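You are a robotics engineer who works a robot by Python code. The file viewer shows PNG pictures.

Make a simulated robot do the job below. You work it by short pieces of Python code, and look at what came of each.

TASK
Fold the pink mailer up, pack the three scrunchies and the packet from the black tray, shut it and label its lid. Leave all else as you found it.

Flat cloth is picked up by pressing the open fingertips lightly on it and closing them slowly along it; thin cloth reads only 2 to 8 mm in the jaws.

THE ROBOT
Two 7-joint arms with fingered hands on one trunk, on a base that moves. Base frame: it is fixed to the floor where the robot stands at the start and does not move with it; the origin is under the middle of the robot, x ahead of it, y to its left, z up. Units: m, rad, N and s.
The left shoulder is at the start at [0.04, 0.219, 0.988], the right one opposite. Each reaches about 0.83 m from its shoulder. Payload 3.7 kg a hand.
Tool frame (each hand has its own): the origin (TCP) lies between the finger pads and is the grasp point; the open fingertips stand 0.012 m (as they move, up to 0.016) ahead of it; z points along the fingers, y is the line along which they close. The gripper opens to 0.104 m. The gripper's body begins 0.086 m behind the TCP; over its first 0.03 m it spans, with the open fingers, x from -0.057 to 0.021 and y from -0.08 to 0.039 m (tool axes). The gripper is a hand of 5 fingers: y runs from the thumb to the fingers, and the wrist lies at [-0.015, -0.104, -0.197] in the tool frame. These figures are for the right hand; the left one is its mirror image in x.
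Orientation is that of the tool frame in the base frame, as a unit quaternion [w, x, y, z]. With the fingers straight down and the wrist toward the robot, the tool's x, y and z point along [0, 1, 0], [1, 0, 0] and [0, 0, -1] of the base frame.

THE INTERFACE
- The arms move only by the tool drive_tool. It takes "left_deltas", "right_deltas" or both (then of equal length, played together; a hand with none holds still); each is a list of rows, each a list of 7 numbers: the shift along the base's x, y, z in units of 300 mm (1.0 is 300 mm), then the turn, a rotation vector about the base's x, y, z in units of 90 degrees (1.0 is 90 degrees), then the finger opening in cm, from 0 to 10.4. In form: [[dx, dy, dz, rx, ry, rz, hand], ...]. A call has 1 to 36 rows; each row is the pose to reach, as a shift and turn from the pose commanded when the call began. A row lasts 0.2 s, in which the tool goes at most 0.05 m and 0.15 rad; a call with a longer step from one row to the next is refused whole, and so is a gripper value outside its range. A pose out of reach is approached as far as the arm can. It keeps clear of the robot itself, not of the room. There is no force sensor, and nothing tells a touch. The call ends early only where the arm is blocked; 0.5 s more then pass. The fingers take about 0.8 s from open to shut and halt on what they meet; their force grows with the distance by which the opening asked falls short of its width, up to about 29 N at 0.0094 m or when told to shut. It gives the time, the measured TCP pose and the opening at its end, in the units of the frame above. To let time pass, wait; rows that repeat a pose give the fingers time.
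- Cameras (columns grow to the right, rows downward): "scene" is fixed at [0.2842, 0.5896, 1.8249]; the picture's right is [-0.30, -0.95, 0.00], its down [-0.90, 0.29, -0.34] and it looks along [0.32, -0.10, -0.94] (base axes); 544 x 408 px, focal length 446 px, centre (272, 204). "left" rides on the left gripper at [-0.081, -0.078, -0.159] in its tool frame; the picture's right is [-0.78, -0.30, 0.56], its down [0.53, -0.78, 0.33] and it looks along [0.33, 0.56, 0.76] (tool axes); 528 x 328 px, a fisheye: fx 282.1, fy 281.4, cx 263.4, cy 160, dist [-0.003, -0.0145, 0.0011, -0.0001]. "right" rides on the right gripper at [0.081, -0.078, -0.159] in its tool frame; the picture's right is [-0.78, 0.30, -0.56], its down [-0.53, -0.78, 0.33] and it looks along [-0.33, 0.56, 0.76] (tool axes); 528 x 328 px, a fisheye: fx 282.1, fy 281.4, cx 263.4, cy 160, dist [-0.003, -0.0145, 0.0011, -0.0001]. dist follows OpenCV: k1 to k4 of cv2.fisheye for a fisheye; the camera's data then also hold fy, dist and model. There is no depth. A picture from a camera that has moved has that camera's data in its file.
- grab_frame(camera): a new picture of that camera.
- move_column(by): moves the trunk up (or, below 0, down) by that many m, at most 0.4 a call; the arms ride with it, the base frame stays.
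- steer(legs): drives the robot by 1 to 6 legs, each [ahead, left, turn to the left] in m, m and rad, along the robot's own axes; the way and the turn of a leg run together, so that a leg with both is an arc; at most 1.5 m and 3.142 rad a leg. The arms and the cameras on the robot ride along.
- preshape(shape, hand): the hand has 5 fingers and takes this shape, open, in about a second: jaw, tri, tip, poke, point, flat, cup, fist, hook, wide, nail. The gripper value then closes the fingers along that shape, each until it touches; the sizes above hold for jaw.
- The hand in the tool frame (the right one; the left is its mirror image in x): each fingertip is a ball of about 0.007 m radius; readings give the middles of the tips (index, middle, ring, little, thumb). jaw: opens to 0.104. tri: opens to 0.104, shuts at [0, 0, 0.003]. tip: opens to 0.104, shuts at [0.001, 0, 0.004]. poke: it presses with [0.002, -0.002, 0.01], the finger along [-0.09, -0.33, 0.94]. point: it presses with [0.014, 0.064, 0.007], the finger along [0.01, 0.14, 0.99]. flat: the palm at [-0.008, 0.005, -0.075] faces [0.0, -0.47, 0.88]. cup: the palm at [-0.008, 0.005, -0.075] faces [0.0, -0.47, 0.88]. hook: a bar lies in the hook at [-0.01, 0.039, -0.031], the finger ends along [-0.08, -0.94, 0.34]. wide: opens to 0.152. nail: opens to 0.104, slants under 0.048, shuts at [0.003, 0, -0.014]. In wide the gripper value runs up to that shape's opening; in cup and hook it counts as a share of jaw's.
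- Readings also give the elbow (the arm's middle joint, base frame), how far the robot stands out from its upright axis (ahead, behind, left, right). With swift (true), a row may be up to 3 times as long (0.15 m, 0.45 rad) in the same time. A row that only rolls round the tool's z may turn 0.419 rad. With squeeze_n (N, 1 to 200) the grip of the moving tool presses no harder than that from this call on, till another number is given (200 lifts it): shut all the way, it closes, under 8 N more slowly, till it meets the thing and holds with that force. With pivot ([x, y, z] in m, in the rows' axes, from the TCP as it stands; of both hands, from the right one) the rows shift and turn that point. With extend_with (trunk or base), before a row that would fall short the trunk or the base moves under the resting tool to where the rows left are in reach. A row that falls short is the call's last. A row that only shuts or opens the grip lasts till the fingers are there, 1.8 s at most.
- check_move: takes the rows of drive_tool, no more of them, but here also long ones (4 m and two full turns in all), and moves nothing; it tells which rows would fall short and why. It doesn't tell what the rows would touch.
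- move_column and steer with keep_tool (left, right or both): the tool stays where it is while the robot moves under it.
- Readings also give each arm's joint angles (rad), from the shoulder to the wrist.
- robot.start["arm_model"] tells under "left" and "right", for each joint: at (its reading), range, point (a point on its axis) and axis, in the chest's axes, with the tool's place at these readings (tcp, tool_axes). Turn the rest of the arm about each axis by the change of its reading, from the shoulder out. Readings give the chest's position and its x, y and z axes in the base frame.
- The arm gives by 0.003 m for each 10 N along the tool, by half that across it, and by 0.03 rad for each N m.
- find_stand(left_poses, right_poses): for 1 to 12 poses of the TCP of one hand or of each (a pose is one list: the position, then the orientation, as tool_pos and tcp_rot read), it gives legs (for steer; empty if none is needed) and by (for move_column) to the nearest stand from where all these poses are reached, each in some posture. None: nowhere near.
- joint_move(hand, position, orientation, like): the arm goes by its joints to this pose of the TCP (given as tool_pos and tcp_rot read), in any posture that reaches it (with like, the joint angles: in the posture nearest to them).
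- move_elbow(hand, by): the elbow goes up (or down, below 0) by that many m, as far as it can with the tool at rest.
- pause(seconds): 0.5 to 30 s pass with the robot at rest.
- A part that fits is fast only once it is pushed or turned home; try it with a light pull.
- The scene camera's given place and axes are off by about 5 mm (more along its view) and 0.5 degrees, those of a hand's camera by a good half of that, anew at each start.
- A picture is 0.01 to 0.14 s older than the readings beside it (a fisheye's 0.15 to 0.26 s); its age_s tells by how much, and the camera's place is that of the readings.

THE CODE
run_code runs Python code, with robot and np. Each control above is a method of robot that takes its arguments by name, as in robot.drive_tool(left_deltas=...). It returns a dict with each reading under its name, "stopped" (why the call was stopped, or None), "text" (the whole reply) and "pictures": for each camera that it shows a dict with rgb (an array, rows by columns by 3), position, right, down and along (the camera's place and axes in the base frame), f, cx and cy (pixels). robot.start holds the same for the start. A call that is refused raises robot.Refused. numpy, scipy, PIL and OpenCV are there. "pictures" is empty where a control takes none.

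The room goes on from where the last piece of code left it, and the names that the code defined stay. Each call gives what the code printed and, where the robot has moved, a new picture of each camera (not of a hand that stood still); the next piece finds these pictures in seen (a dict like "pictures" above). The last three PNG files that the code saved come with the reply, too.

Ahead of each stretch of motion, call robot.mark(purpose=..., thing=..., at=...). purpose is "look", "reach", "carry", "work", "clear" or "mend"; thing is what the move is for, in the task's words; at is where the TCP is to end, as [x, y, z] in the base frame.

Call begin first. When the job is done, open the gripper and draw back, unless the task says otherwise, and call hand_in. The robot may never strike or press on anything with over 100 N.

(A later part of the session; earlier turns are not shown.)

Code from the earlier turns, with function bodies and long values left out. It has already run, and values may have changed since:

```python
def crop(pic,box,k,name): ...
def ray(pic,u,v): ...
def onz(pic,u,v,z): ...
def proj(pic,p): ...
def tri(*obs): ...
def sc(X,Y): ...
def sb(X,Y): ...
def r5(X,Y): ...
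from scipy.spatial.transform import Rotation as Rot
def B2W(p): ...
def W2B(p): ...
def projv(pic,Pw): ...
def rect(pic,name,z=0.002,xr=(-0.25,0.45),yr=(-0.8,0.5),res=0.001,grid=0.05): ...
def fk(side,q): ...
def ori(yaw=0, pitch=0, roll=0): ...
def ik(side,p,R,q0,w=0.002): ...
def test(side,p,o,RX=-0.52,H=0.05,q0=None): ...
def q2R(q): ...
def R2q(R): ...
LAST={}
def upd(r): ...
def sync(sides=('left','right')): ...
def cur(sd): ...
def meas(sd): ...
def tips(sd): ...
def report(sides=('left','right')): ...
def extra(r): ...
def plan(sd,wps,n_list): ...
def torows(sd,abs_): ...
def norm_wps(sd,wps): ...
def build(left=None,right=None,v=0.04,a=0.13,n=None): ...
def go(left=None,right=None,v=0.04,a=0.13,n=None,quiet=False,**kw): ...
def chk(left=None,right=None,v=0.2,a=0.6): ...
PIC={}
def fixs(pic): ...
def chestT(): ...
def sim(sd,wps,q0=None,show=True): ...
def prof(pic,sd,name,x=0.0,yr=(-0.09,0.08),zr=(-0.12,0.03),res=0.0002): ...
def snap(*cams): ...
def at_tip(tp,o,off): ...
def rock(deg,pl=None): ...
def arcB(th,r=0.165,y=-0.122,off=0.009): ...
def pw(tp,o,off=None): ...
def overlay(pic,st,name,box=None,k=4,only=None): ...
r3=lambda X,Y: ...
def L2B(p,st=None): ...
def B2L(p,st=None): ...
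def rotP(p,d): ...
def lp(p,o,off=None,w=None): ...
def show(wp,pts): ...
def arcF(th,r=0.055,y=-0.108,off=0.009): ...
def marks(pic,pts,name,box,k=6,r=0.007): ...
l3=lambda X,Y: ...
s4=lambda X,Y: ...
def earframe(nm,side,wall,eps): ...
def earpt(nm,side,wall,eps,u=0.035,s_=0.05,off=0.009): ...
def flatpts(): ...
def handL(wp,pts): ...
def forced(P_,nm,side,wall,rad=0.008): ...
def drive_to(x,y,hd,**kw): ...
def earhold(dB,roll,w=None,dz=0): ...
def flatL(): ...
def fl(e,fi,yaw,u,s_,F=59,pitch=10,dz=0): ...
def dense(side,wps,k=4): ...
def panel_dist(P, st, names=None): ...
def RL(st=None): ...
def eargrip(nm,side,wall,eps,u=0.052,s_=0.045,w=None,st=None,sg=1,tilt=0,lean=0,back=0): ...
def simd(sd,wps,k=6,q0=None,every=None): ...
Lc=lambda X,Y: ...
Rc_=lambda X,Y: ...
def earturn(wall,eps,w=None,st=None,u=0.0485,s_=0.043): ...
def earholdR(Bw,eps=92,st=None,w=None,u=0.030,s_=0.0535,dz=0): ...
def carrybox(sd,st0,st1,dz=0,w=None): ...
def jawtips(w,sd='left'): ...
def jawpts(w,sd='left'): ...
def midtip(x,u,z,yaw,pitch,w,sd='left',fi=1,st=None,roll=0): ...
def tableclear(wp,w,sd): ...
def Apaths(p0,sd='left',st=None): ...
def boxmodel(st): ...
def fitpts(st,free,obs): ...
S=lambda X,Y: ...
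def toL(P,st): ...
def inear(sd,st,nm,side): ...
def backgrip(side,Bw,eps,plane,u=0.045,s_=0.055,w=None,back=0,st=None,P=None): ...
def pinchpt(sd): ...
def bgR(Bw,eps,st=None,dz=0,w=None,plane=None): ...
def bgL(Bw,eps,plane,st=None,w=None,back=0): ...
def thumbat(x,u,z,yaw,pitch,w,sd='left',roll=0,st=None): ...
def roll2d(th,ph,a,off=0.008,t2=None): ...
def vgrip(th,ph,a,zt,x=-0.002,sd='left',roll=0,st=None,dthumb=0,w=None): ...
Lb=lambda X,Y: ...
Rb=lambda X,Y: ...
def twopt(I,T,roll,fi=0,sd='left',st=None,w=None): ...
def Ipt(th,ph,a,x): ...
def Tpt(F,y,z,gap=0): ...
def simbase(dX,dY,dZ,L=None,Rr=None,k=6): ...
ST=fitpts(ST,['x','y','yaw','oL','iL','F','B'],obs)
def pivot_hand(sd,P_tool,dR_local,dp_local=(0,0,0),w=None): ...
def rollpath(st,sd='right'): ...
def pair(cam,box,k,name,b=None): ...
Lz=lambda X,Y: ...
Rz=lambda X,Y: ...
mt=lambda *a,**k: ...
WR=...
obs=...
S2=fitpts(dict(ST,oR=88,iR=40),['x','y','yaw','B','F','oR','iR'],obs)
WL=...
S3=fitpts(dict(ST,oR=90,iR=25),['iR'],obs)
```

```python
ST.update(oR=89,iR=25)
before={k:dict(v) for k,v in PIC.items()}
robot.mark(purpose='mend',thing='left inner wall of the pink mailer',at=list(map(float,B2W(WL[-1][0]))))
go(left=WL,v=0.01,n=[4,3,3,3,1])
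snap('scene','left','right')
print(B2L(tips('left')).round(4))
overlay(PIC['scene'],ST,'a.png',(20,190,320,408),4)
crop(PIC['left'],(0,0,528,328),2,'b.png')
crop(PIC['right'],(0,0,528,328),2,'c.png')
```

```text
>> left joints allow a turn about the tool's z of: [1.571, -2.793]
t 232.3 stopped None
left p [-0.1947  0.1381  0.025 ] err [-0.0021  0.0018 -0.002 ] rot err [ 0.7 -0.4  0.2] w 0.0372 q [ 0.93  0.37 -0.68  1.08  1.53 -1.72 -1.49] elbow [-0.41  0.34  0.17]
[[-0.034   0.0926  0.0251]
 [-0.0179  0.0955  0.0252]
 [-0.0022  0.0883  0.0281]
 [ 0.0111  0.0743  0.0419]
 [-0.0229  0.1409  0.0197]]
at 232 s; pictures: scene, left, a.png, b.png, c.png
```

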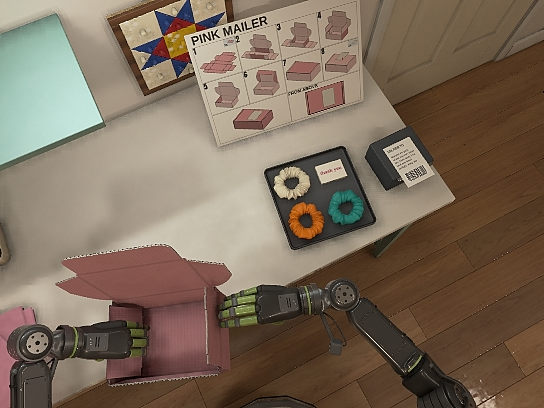

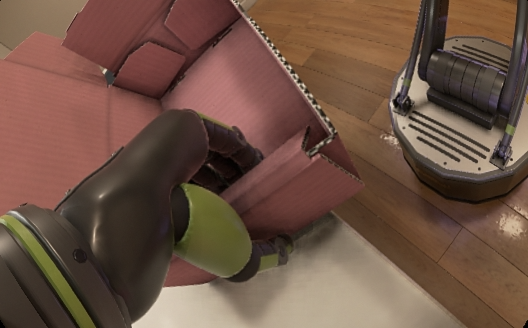

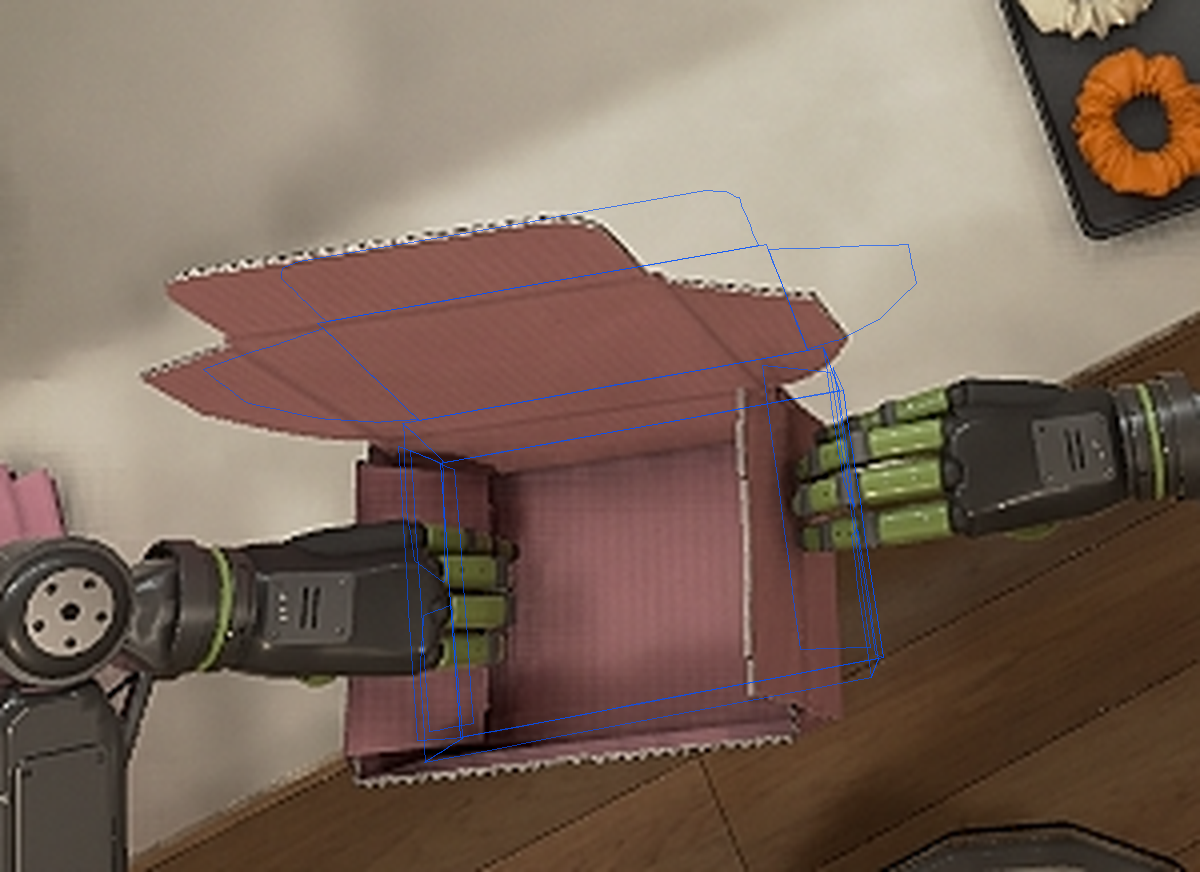

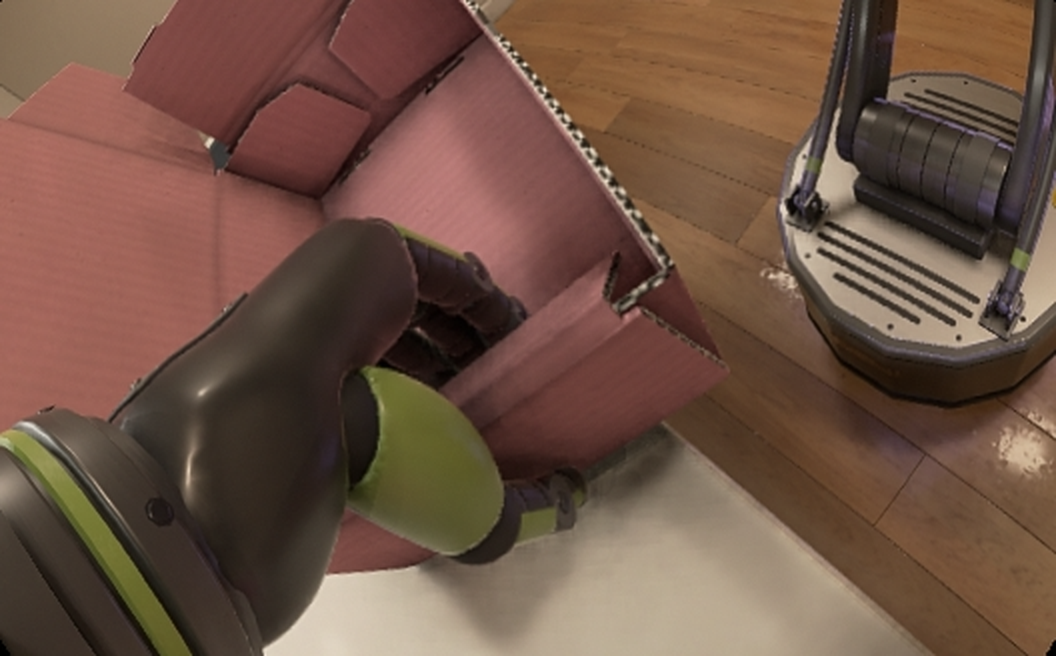

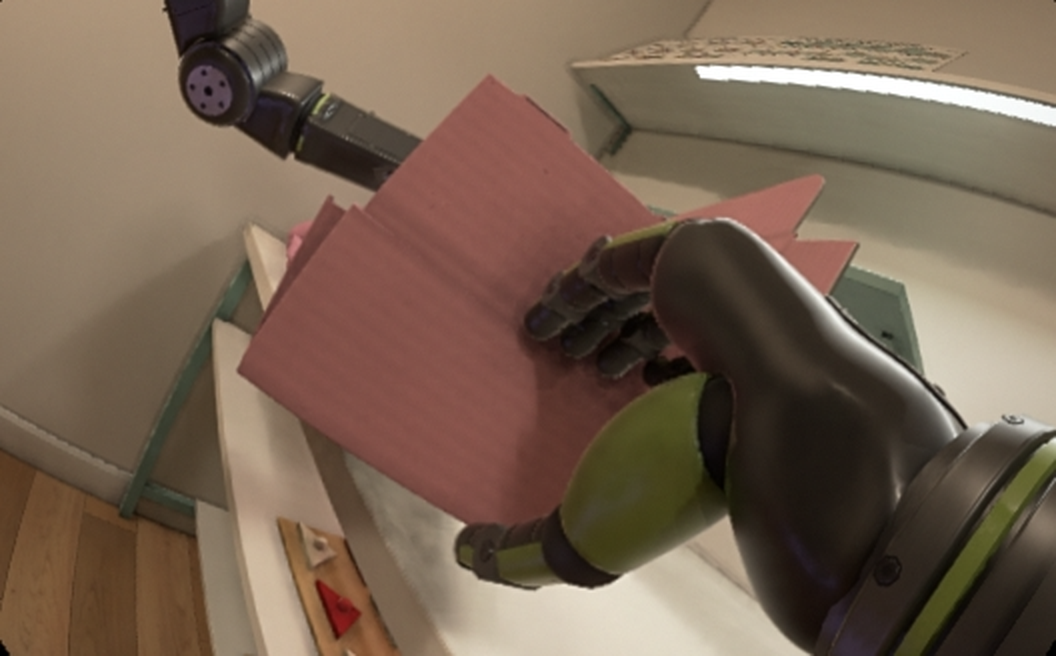

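```python
obs=[(*S(742,388),'iR',2),(*S(751,697),'iR',3),(*S(140,377),'dL',4),(*S(355,785),'F',2),(*S(797,740),'F',3),(*S(781,385),'B',3),(*S(368,440),'B',2),(*S(841,717),'oR',0),(*S(345,757),'oL',3),(*S(358,461),'oL',2),
(*Lc(124,90),'iR',2),(*Lc(676,265),'F',2),(*Lc(727,368),'oL',0),(*Lc(641,306),'oL',3),(*Lc(322,198),'base',1),(*Lc(218,172),'B',3),(*Rc_(490,75),'iR',3),(*Rc_(353,206),'oR',3),(*Rc_(238,371),'oR',0),(*Rc_(331,196),'F',3)]
S2=fitpts(dict(ST,rx=-12,z=0.025),['x','y','z','yaw','rx','ry','B','F','oR','iR','oL'],obs)
S2=fitpts(dict(S2,iL=150),['iL'],[(*S(492,470),'iL',2),(*S(487,738),'iL',3),(*Lc(616,251),'iL',3)])
overlay(PIC['left'],S2,'b.png',(200,80,380,260),6)
crop(PIC['left'],(270,105,370,195),11,'a.png')
crop(PIC['scene'],(95,290,165,395),10,'c.png')
```

```text
{'x': -0.2197, 'y': 0.0359, 'z': 0.0287, 'yaw': -21.2152, 'rx': -11.2159, 'ry': 2.9515, 'B': 80.1433, 'F': 81.6311, 'oR': 86.8763, 'iR': 2.0255, 'oL': 88.8349} res [ 0.5 -0.   1.3 -0.2  0.3  0.4  0.7  1.1 -0.3 -0.  -0.4 -0.3  1.   0.7  0.5  0.5  1.1  2.6  1.1  1.4 -1.8 -0.6 -0.7 -0.4  1.4  0.2 -0.9  1.  -0.6
  1.1 -0.5  0.6 -2.2  0.7  0.8  0.2 -0.1 -1.8 -0.6  0.5]
{'iL': 143.3838} res [ 0.7  2.6  1.   1.8  2.1 -1.4]
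at 232 s; pictures: b.png, a.png, c.png
```

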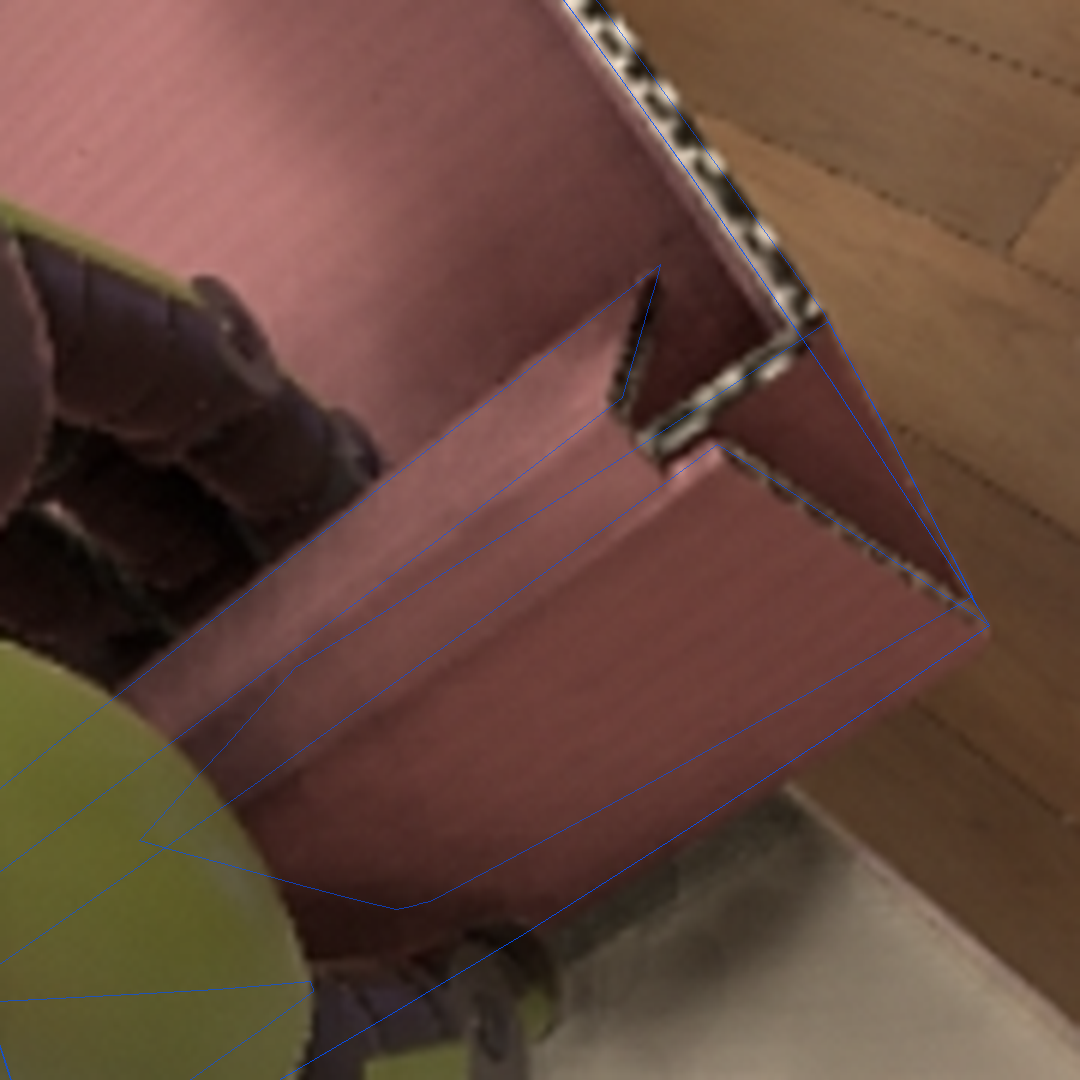

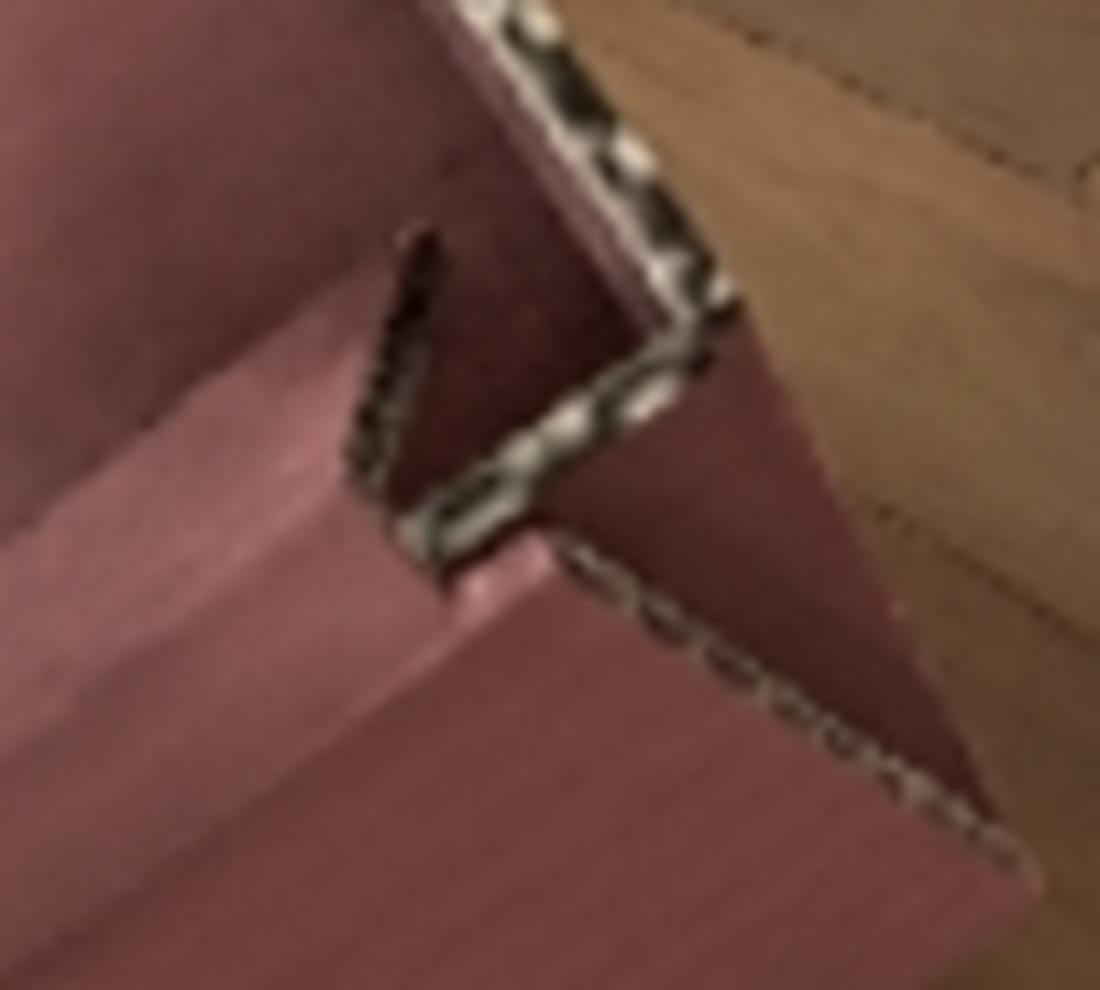

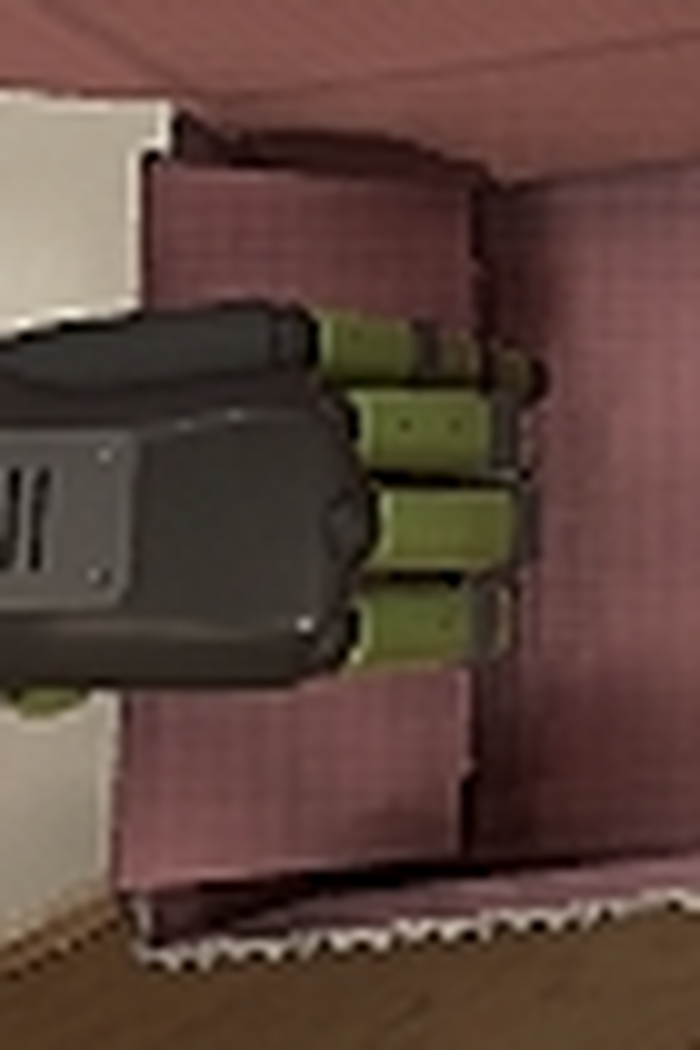

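```python
def Tbox(st):
    return Rot.from_euler('xyz',[st.get('rx',0),st.get('ry',0),st.get('yaw',0)],degrees=True).as_matrix(),np.array([st['x'],st['y'],st.get('z',0)])
def carry3(sd,st0,st1,dz=0,w=None,measured=False):
    p,R=meas(sd) if measured else cur(sd)[:2];R0_,c0=Tbox(st0);R1_,c1=Tbox(st1);D=R1_@R0_.T
    return (c1+D@(p-c0)+[0,0,dz],D@R,w)
R0_,c0=Tbox(S2);print('tips in box frame',((tips('left')-c0)@R0_).round(4))
w1=carry3('left',S2,ST,measured=True);print(B2L(w1[0]),(B2L(w1[0]+np.array(LAST['left_fingertips'])@w1[1].T)).round(4))
simd('left',[w1])
```

```text
tips in box frame [[-0.0196  0.0776  0.0107]
 [-0.0037  0.0816  0.0124]
 [ 0.0123  0.075   0.0149]
 [ 0.0259  0.0595  0.0266]
 [-0.0122  0.1267  0.0153]]
[-0.0135  0.1032  0.016 ] [[-0.0196  0.0776  0.0107]
 [-0.0037  0.0816  0.0124]
 [ 0.0123  0.075   0.0149]
 [ 0.0259  0.0595  0.0266]
 [-0.0122  0.1267  0.0153]]
left [-0.187  0.12   0.016] [ 0.91  0.37 -0.76  1.24  1.36 -1.61 -1.32] e 0.0 elb [-0.41  0.34  0.17] wr [-0.15  0.2   0.22]
at 232 s; pictures: none, as the robot has not moved
```

```python
w1=carry3('left',S2,ST,measured=True,dz=0.0);w2=carry3('left',S2,ST,measured=True,dz=-0.005)
robot.mark(purpose='mend',thing='pink mailer',at=list(map(float,B2W(w2[0]))))
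go(left=[w1,w2],v=0.006,a=0.04)
snap('scene','left','right')
print(B2L(tips('left')).round(4))
overlay(PIC['scene'],dict(ST,iL=145),'a.png',(20,190,320,408),4)
crop(PIC['left'],(0,0,528,328),2,'b.png')
crop(PIC['right'],(0,0,528,328),2,'c.png')
```

```text
>> left joints allow a turn about the tool's z of: [1.745, -2.967]
t 234.2 stopped None
left p [-0.1877  0.1233  0.0187] err [-0.0005  0.0031  0.0077] rot err [ 0.2  0.7 -0.3] w 0.032 q [ 0.93  0.36 -0.76  1.21  1.36 -1.63 -1.33] elbow [-0.41  0.34  0.17]
[[-0.0228  0.0852  0.0151]
 [-0.0047  0.0859  0.0158]
 [ 0.0111  0.0809  0.0178]
 [ 0.0249  0.0628  0.0292]
 [-0.0133  0.129   0.0185]]
at 234 s; pictures: scene, left, a.png, b.png, c.png
```

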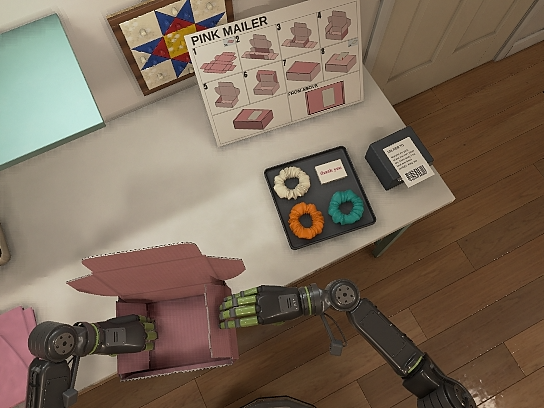

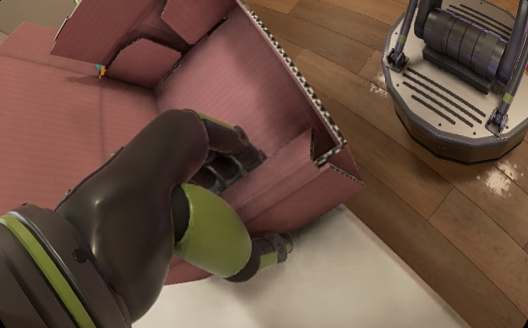

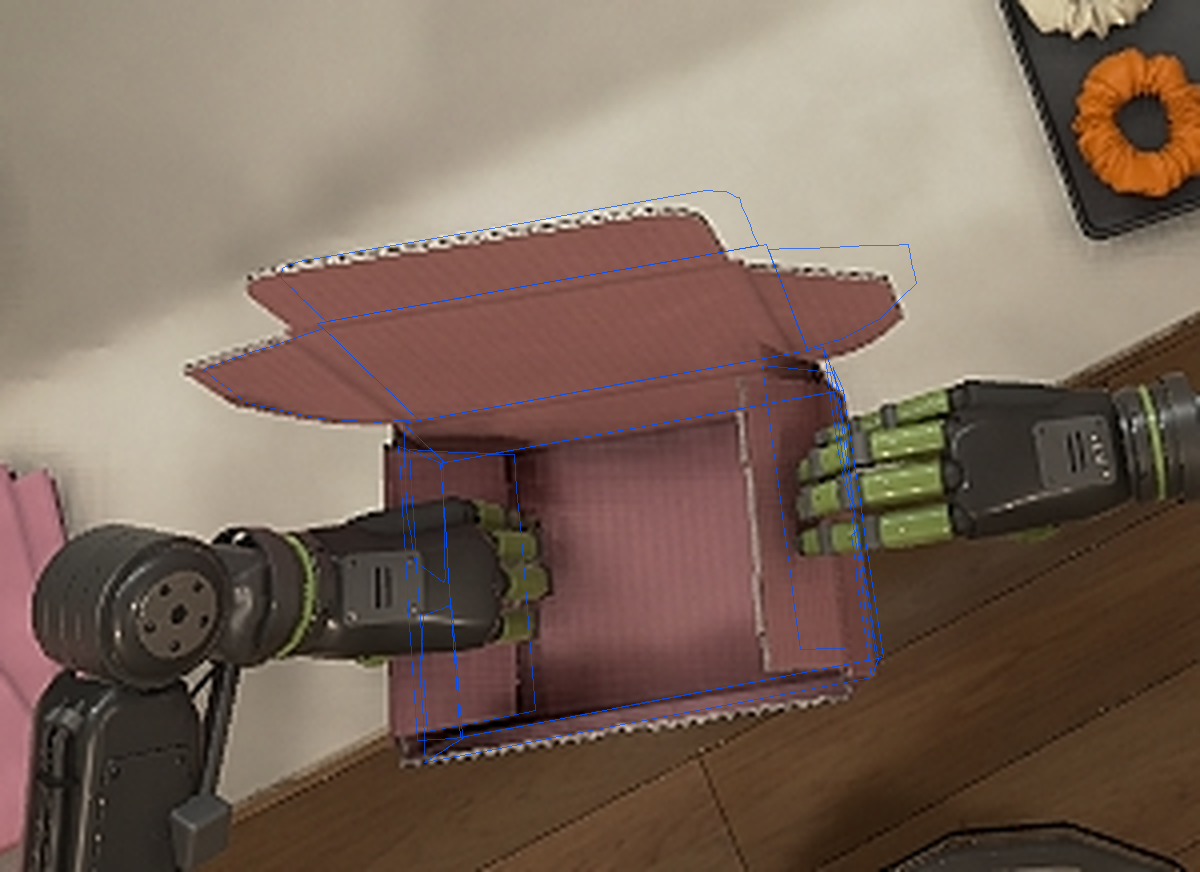

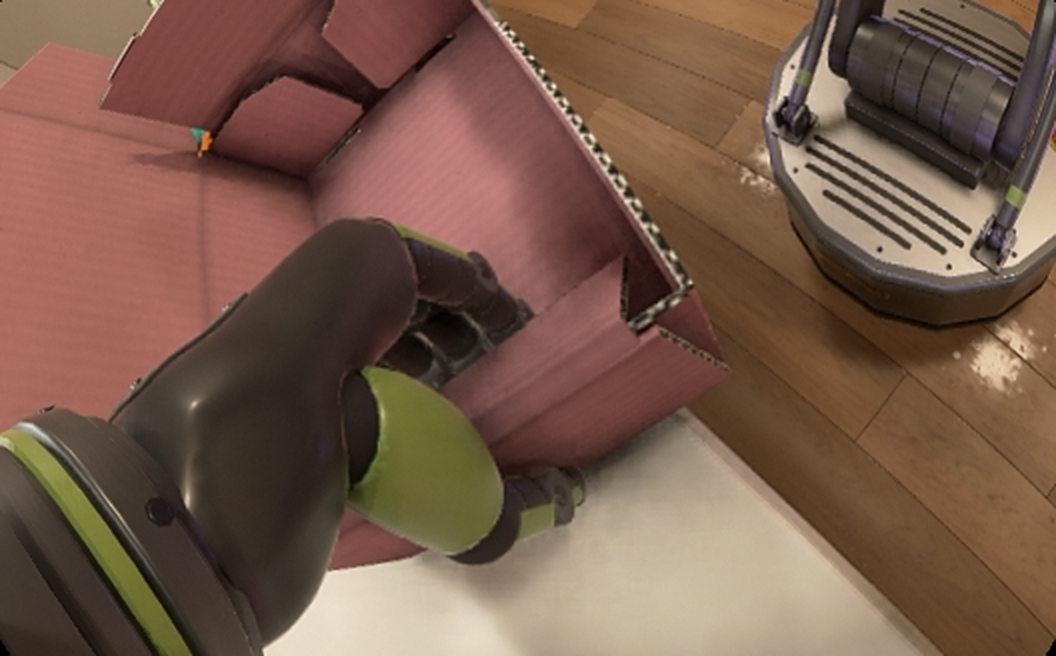

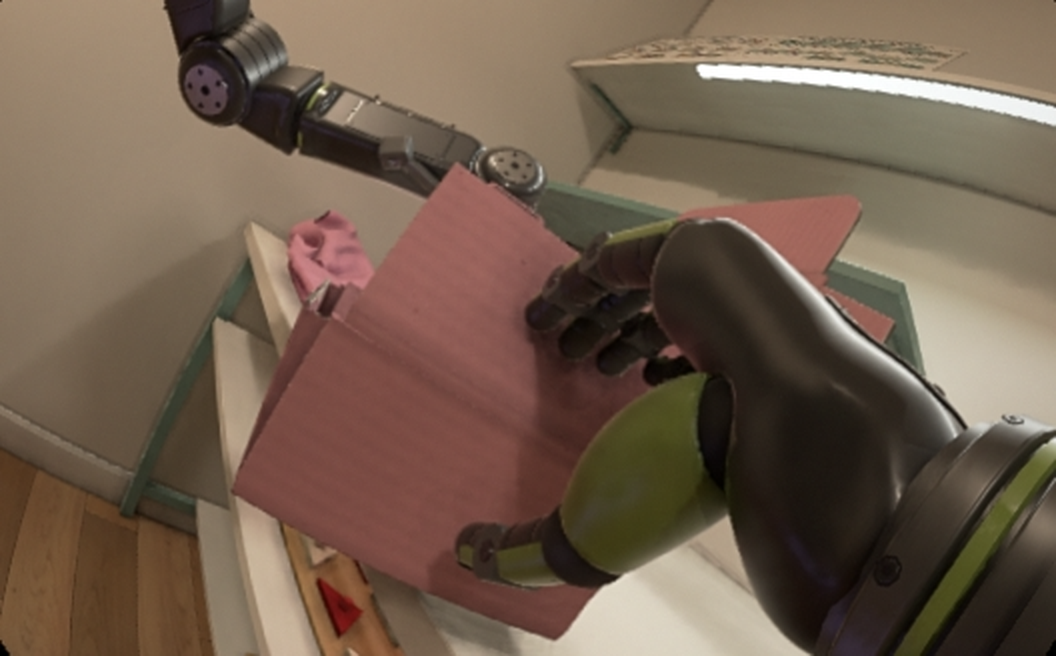

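```python
report()
obs=[(*S(741,375),'iR',2),(*S(766,670),'iR',3),(*S(185,370),'dL',4),(*S(402,765),'F',2),(*S(849,697),'F',3),(*S(820,360),'B',3),(*S(392,425),'B',2),(*S(393,738),'oL',3),(*S(386,445),'oL',2),
(*Lc(100,108),'iR',2),(*Lc(695,286),'F',2),(*Lc(730,370),'oL',0),(*Lc(658,327),'oL',3),(*Lc(308,178),'base',1),(*Lc(203,154),'B',3),(*Rc_(458,163),'iR',3),(*Rc_(331,317),'oR',3),(*Rc_(233,491),'oR',0),(*Rc_(556,638),'oR',1),(*Rc_(306,305),'F',3)]
S2=fitpts(dict(ST,rx=-4,z=0.008),['x','y','z','yaw','rx','ry','B','F','oR','iR','oL'],obs)
S2=fitpts(dict(S2,iL=145),['iL'],[(*S(505,452),'iL',2),(*S(519,715),'iL',3),(*Lc(626,257),'iL',3)])
S2=fitpts(S2,['eFR','eBR'],[(*Lc(322,35),'eFR',3),(*Lc(285,76),'eBR',3)])
R0_,c0=Tbox(S2);print('tips in box frame',((tips('left')-c0)@R0_).round(4),((tips('right')-c0)@R0_).round(4))
overlay(PIC['left'],S2,'b.png',(30,0,380,300),3)
```

```text
t 234.2 stopped None
left p [-0.1877  0.1233  0.0187] err [-0.0005  0.0031  0.0077] rot err [ 0.2  0.7 -0.3] w 0.032 q [ 0.93  0.36 -0.76  1.21  1.36 -1.63 -1.33] elbow [-0.41  0.34  0.17]
right p [-0.2557 -0.1058  0.1014] err [-0.0004  0.0013 -0.0007] rot err [ 0.  -0.2 -0.3] w 0.0722 q [ 0.22  0.71 -0.31  1.71  2.27 -0.94 -1.46] elbow [-0.59 -0.4   0.11]
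{'x': -0.2097, 'y': 0.0199, 'z': 0.0077, 'yaw': -18.0858, 'rx': -4.427, 'ry': 0.2812, 'B': 79.8345, 'F': 81.4112, 'oR': 100.8711, 'iR': -2.1832, 'oL': 89.1355} res [ 0.8  0.6  2.   0.1  0.   0.9  1.9  1.6  1.3  0.5 -1.2 -0.3  1.5  1.   1.9  3.   1.2  2.1 -3.1  0.4 -0.9  0.3 -0.3 -0.9 -1.   1.1 -0.8  1.6 -1.2
  1.9 -2.   0.7  0.4  0.2 -0.5 -1.2 -3.7 -1.  -0.6 -0.3]
{'iL': 146.1369} res [ 1.7  2.6  1.8  1.5  1.7 -0.6]
{'eFR': 101.0638, 'eBR': 98.0223} res [-0.9  0.8 -3.1  0. ]
tips in box frame [[-0.0186  0.0833  0.0137]
 [-0.0005  0.0845  0.0146]
 [ 0.0154  0.0797  0.0163]
 [ 0.0297  0.0612  0.0265]
 [-0.0102  0.127   0.0206]] [[-0.0128 -0.114   0.1207]
 [ 0.0051 -0.1152  0.1178]
 [ 0.0228 -0.1172  0.1212]
 [ 0.0361 -0.129   0.1253]
 [-0.0044 -0.1608  0.0432]]
at 234 s; pictures: b.png
```

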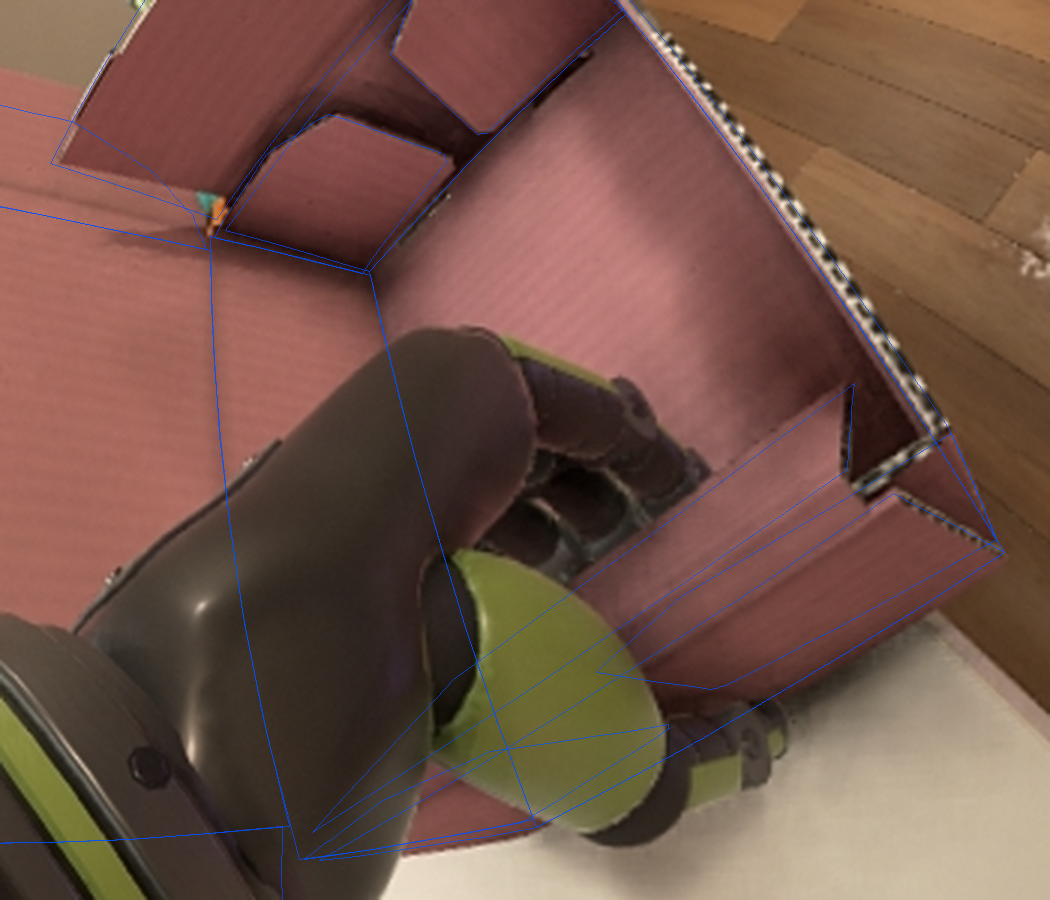

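```python
ST.update(x=S2['x']+0.001,y=S2['y']-0.0005,yaw=S2['yaw'],B=80,F=81.4,iL=143)
WL=[thumbat(-0.009,-0.009,0.021,-88,-3,4.8),thumbat(-0.007,-0.010,0.021,-87,-3,6.6),thumbat(-0.007,-0.010,0.008,-87,-3,6.6)]
simd('left',WL)
robot.mark(purpose='mend',thing='pink mailer (hold its floor down)',at=list(map(float,B2W(WL[-1][0]))))
go(left=WL,v=0.005,n=[2,2,3])
snap('scene','left','right')
print(B2L(tips('left')).round(4),B2L(tips('right')).round(4))
overlay(PIC['scene'],ST,'a.png',(20,190,320,408),4)
overlay(PIC['left'],ST,'b.png',(30,0,380,300),3)
overlay(PIC['right'],ST,'c.png',(100,70,330,328),4)
```

```text
left [-0.186  0.114  0.022] [ 0.94  0.34 -0.75  1.19  1.37 -1.62 -1.27] e 0.0 elb [-0.41  0.33  0.18] wr [-0.15  0.2   0.22]
left [-0.186  0.105  0.021] [ 0.94  0.32 -0.75  1.19  1.36 -1.61 -1.24] e 0.0 elb [-0.4   0.32  0.17] wr [-0.15  0.19  0.22]
left [-0.186  0.105  0.008] [ 0.92  0.32 -0.76  1.17  1.35 -1.59 -1.26] e 0.0 elb [-0.41  0.32  0.17] wr [-0.15  0.19  0.21]
>> left joints allow a turn about the tool's z of: [1.745, -2.793]
t 236.3 stopped None
left p [-0.1853  0.1066  0.0171] err [0.0006 0.0016 0.0087] rot err [-0.5 -0.2 -0.1] w 0.064 q [ 0.93  0.32 -0.75  1.18  1.36 -1.6  -1.25] elbow [-0.41  0.33  0.17]
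[[-0.0094  0.049   0.0107]
 [ 0.0079  0.0535  0.0115]
 [ 0.0241  0.0558  0.0148]
 [ 0.039   0.0439  0.0287]
 [-0.007   0.13    0.0161]] [[-0.0123 -0.1056  0.1347]
 [ 0.0048 -0.1046  0.1353]
 [ 0.0225 -0.1069  0.138 ]
 [ 0.0358 -0.1184  0.143 ]
 [-0.0051 -0.1563  0.0637]]
at 236 s; pictures: scene, left, a.png, b.png, c.png
```

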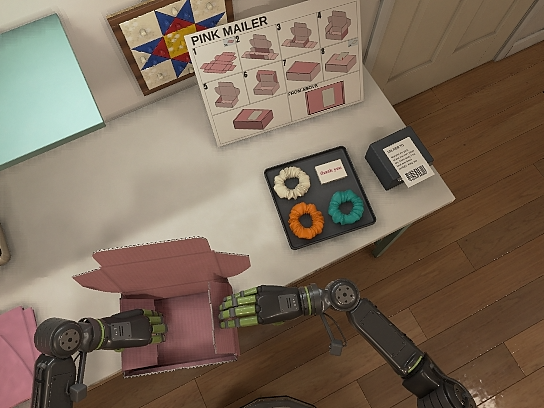

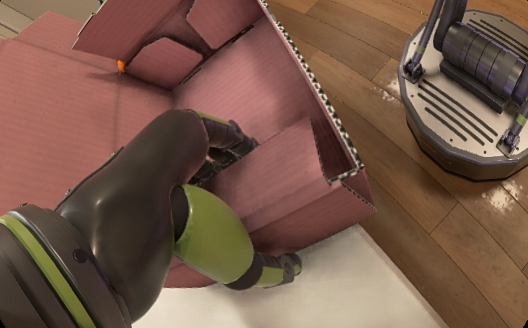

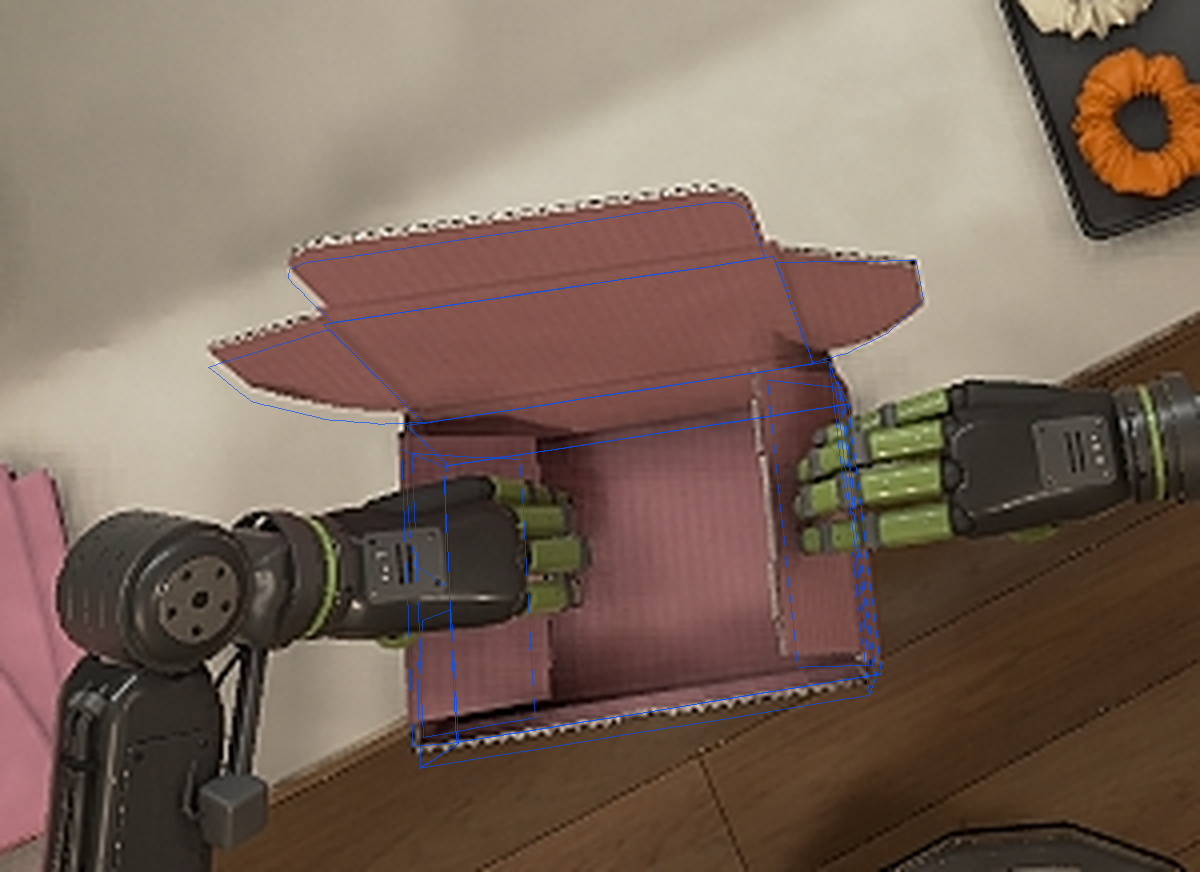

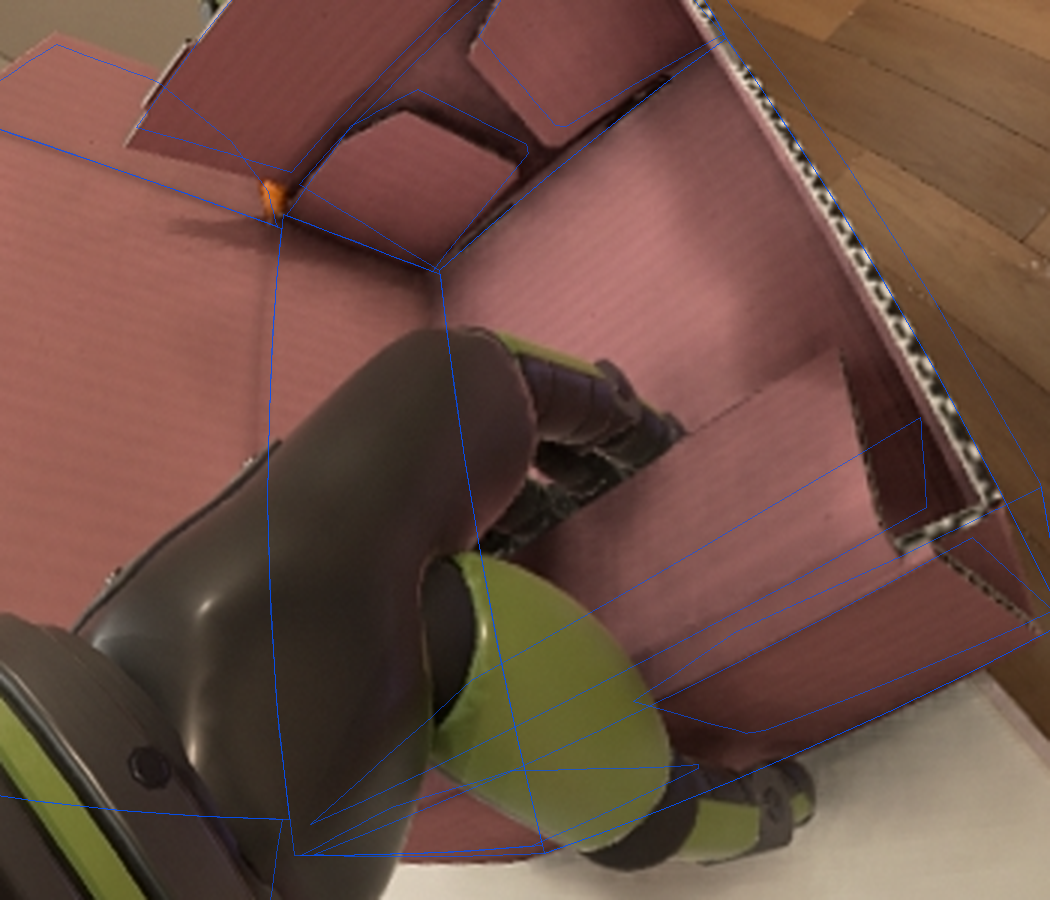

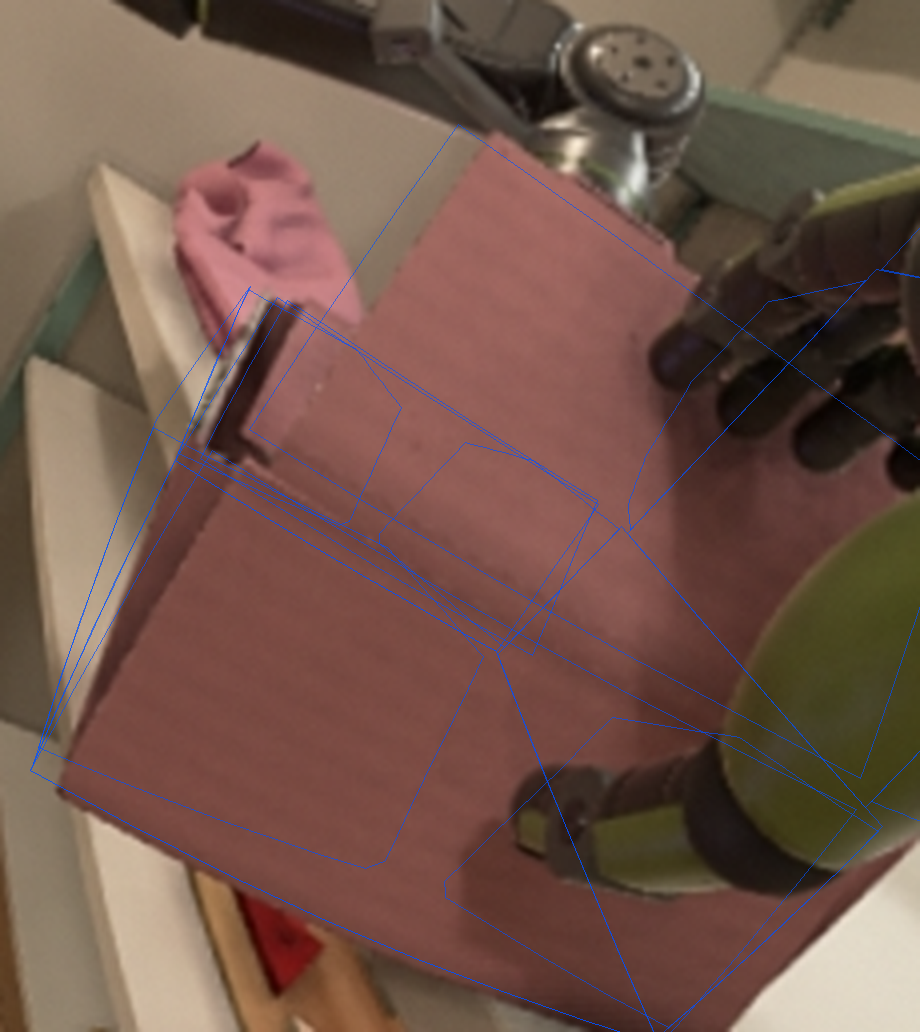

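```python
Lz=lambda X,Y:(PIC['left'],30+X/3-0.5,Y/3-0.5)
Rz=lambda X,Y:(PIC['right'],100+X/4-0.5,70+Y/4-0.5)
obs=[(*S(757,375),'iR',2),(*S(784,657),'iR',3),(*S(209,347),'dL',4),(*S(416,749),'F',2),(*S(868,682),'F',3),(*S(828,353),'B',3),(*S(405,411),'B',2),
(*Lz(125,148),'iR',2),(*Lz(1003,498),'F',2),(*Lz(1043,632),'oL',0),(*Lz(437,268),'base',1),(*Lz(282,213),'B',3),(*Rz(495,130),'iR',3),(*Rz(232,470),'oR',3),(*Rz(57,790),'oR',0),(*Rz(190,440),'F',3)]
S2=fitpts(ST,['x','y','yaw','B','F','iR'],obs);ST.update(S2)
WR=[vgrip(*a,sd='right',x=-0.008) for a in [(86,54,.054,.05),(86,70,.051,.05),(87,90,.046,.05),(87,110,.044,.05)]]
print(B2L(tips('right')).round(4))
for w in WR: print(handL(w,jawtips(w[2],'right'))[[0,1,4]].round(4).tolist())
simd('right',WR)
```

```text
{'x': -0.204, 'y': 0.0172, 'yaw': -18.0377, 'B': 79.3713, 'F': 81.9704, 'iR': 27.3435} res [ 1.3 -1.   2.2 -0.   0.3  1.4  1.2  1.8  0.2  0.3  0.3 -0.6  0.7  1.   2.  -1.3 -0.8  0.8  0.1 -0.4 -1.8  3.1 -2.2  3.6 -5.   3.8  1.6 -0.4 -0.8
 -1.1 -1.3 -0.3]
(86, 54, 0.054) finger [0.0335 0.1231] thumb [-0.0115  0.05  ] w 7.09 pitch 58.4
(86, 70, 0.051) finger [0.0414 0.1099] thumb [-0.0115  0.05  ] w 6.5 pitch 48.6
(87, 90, 0.046) finger [0.0459 0.0916] thumb [-0.0106  0.05  ] w 5.52 pitch 36.4
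(87, 110, 0.044) finger [0.0456 0.0752] thumb [-0.0106  0.05  ] w 4.66 pitch 24.1
[[-0.0176 -0.1049  0.1347]
 [-0.0005 -0.104   0.1353]
 [ 0.0172 -0.1063  0.138 ]
 [ 0.0305 -0.1178  0.143 ]
 [-0.0104 -0.1557  0.0637]]
[[-0.014, -0.0839, 0.1218], [0.003, -0.0835, 0.1215], [-0.008, -0.131, 0.05]]
[[-0.014, -0.0763, 0.1084], [0.003, -0.0759, 0.108], [-0.008, -0.131, 0.05]]
[[-0.014, -0.0723, 0.0898], [0.003, -0.072, 0.0894], [-0.008, -0.1301, 0.05]]
[[-0.014, -0.0731, 0.0733], [0.003, -0.0729, 0.0728], [-0.008, -0.1301, 0.05]]
right [-0.246 -0.085  0.088] [ 0.24  0.63 -0.34  1.66  2.26 -0.93 -1.5 ] e 0.0 elb [-0.58 -0.38  0.09] wr [-0.3  -0.3   0.11]
right [-0.244 -0.081  0.082] [ 0.32  0.72 -0.46  1.73  2.11 -0.84 -1.31] e 0.0 elb [-0.57 -0.4   0.12] wr [-0.3  -0.29  0.14]
right [-0.243 -0.078  0.073] [ 0.47  0.8  -0.62  1.79  1.88 -0.8  -1.03] e 0.0 elb [-0.54 -0.42  0.14] wr [-0.29 -0.27  0.17]
right [-0.243 -0.078  0.065] [ 0.63  0.81 -0.76  1.83  1.63 -0.87 -0.74] e 0.0 elb [-0.51 -0.42  0.17] wr [-0.28 -0.25  0.2 ]
at 236 s; pictures: none, as the robot has not moved
```

```python
robot.mark(purpose='work',thing='right inner wall of the pink mailer',at=list(map(float,B2W(WR[1][0]))))
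go(right=WR[:2],v=0.007,a=0.05)
snap('scene','left','right')
print(B2L(tips('right')).round(4))
s=dict(ST,oR=87,iR=70)
overlay(PIC['scene'],s,'a.png',(20,190,320,408),4)
crop(PIC['left'],(60,0,290,130),5,'b.png')
overlay(PIC['right'],s,'c.png',(100,70,330,328),4)
```

```text
>> right joints allow a turn about the tool's z of: [0.524, -2.443]
t 238.7 stopped None
right p [-0.2445 -0.0816  0.0809] err [-0.0002 -0.0009 -0.0007] rot err [-0.  -0.2  0.1] w 0.0598 q [ 0.31  0.71 -0.44  1.73  2.11 -0.85 -1.32] elbow [-0.57 -0.4   0.12]
[[-0.0138 -0.0783  0.105 ]
 [ 0.0032 -0.0762  0.1078]
 [ 0.0203 -0.0831  0.1059]
 [ 0.0339 -0.0909  0.1158]
 [-0.0075 -0.1281  0.0526]]
at 239 s; pictures: scene, right, a.png, b.png, c.png
```

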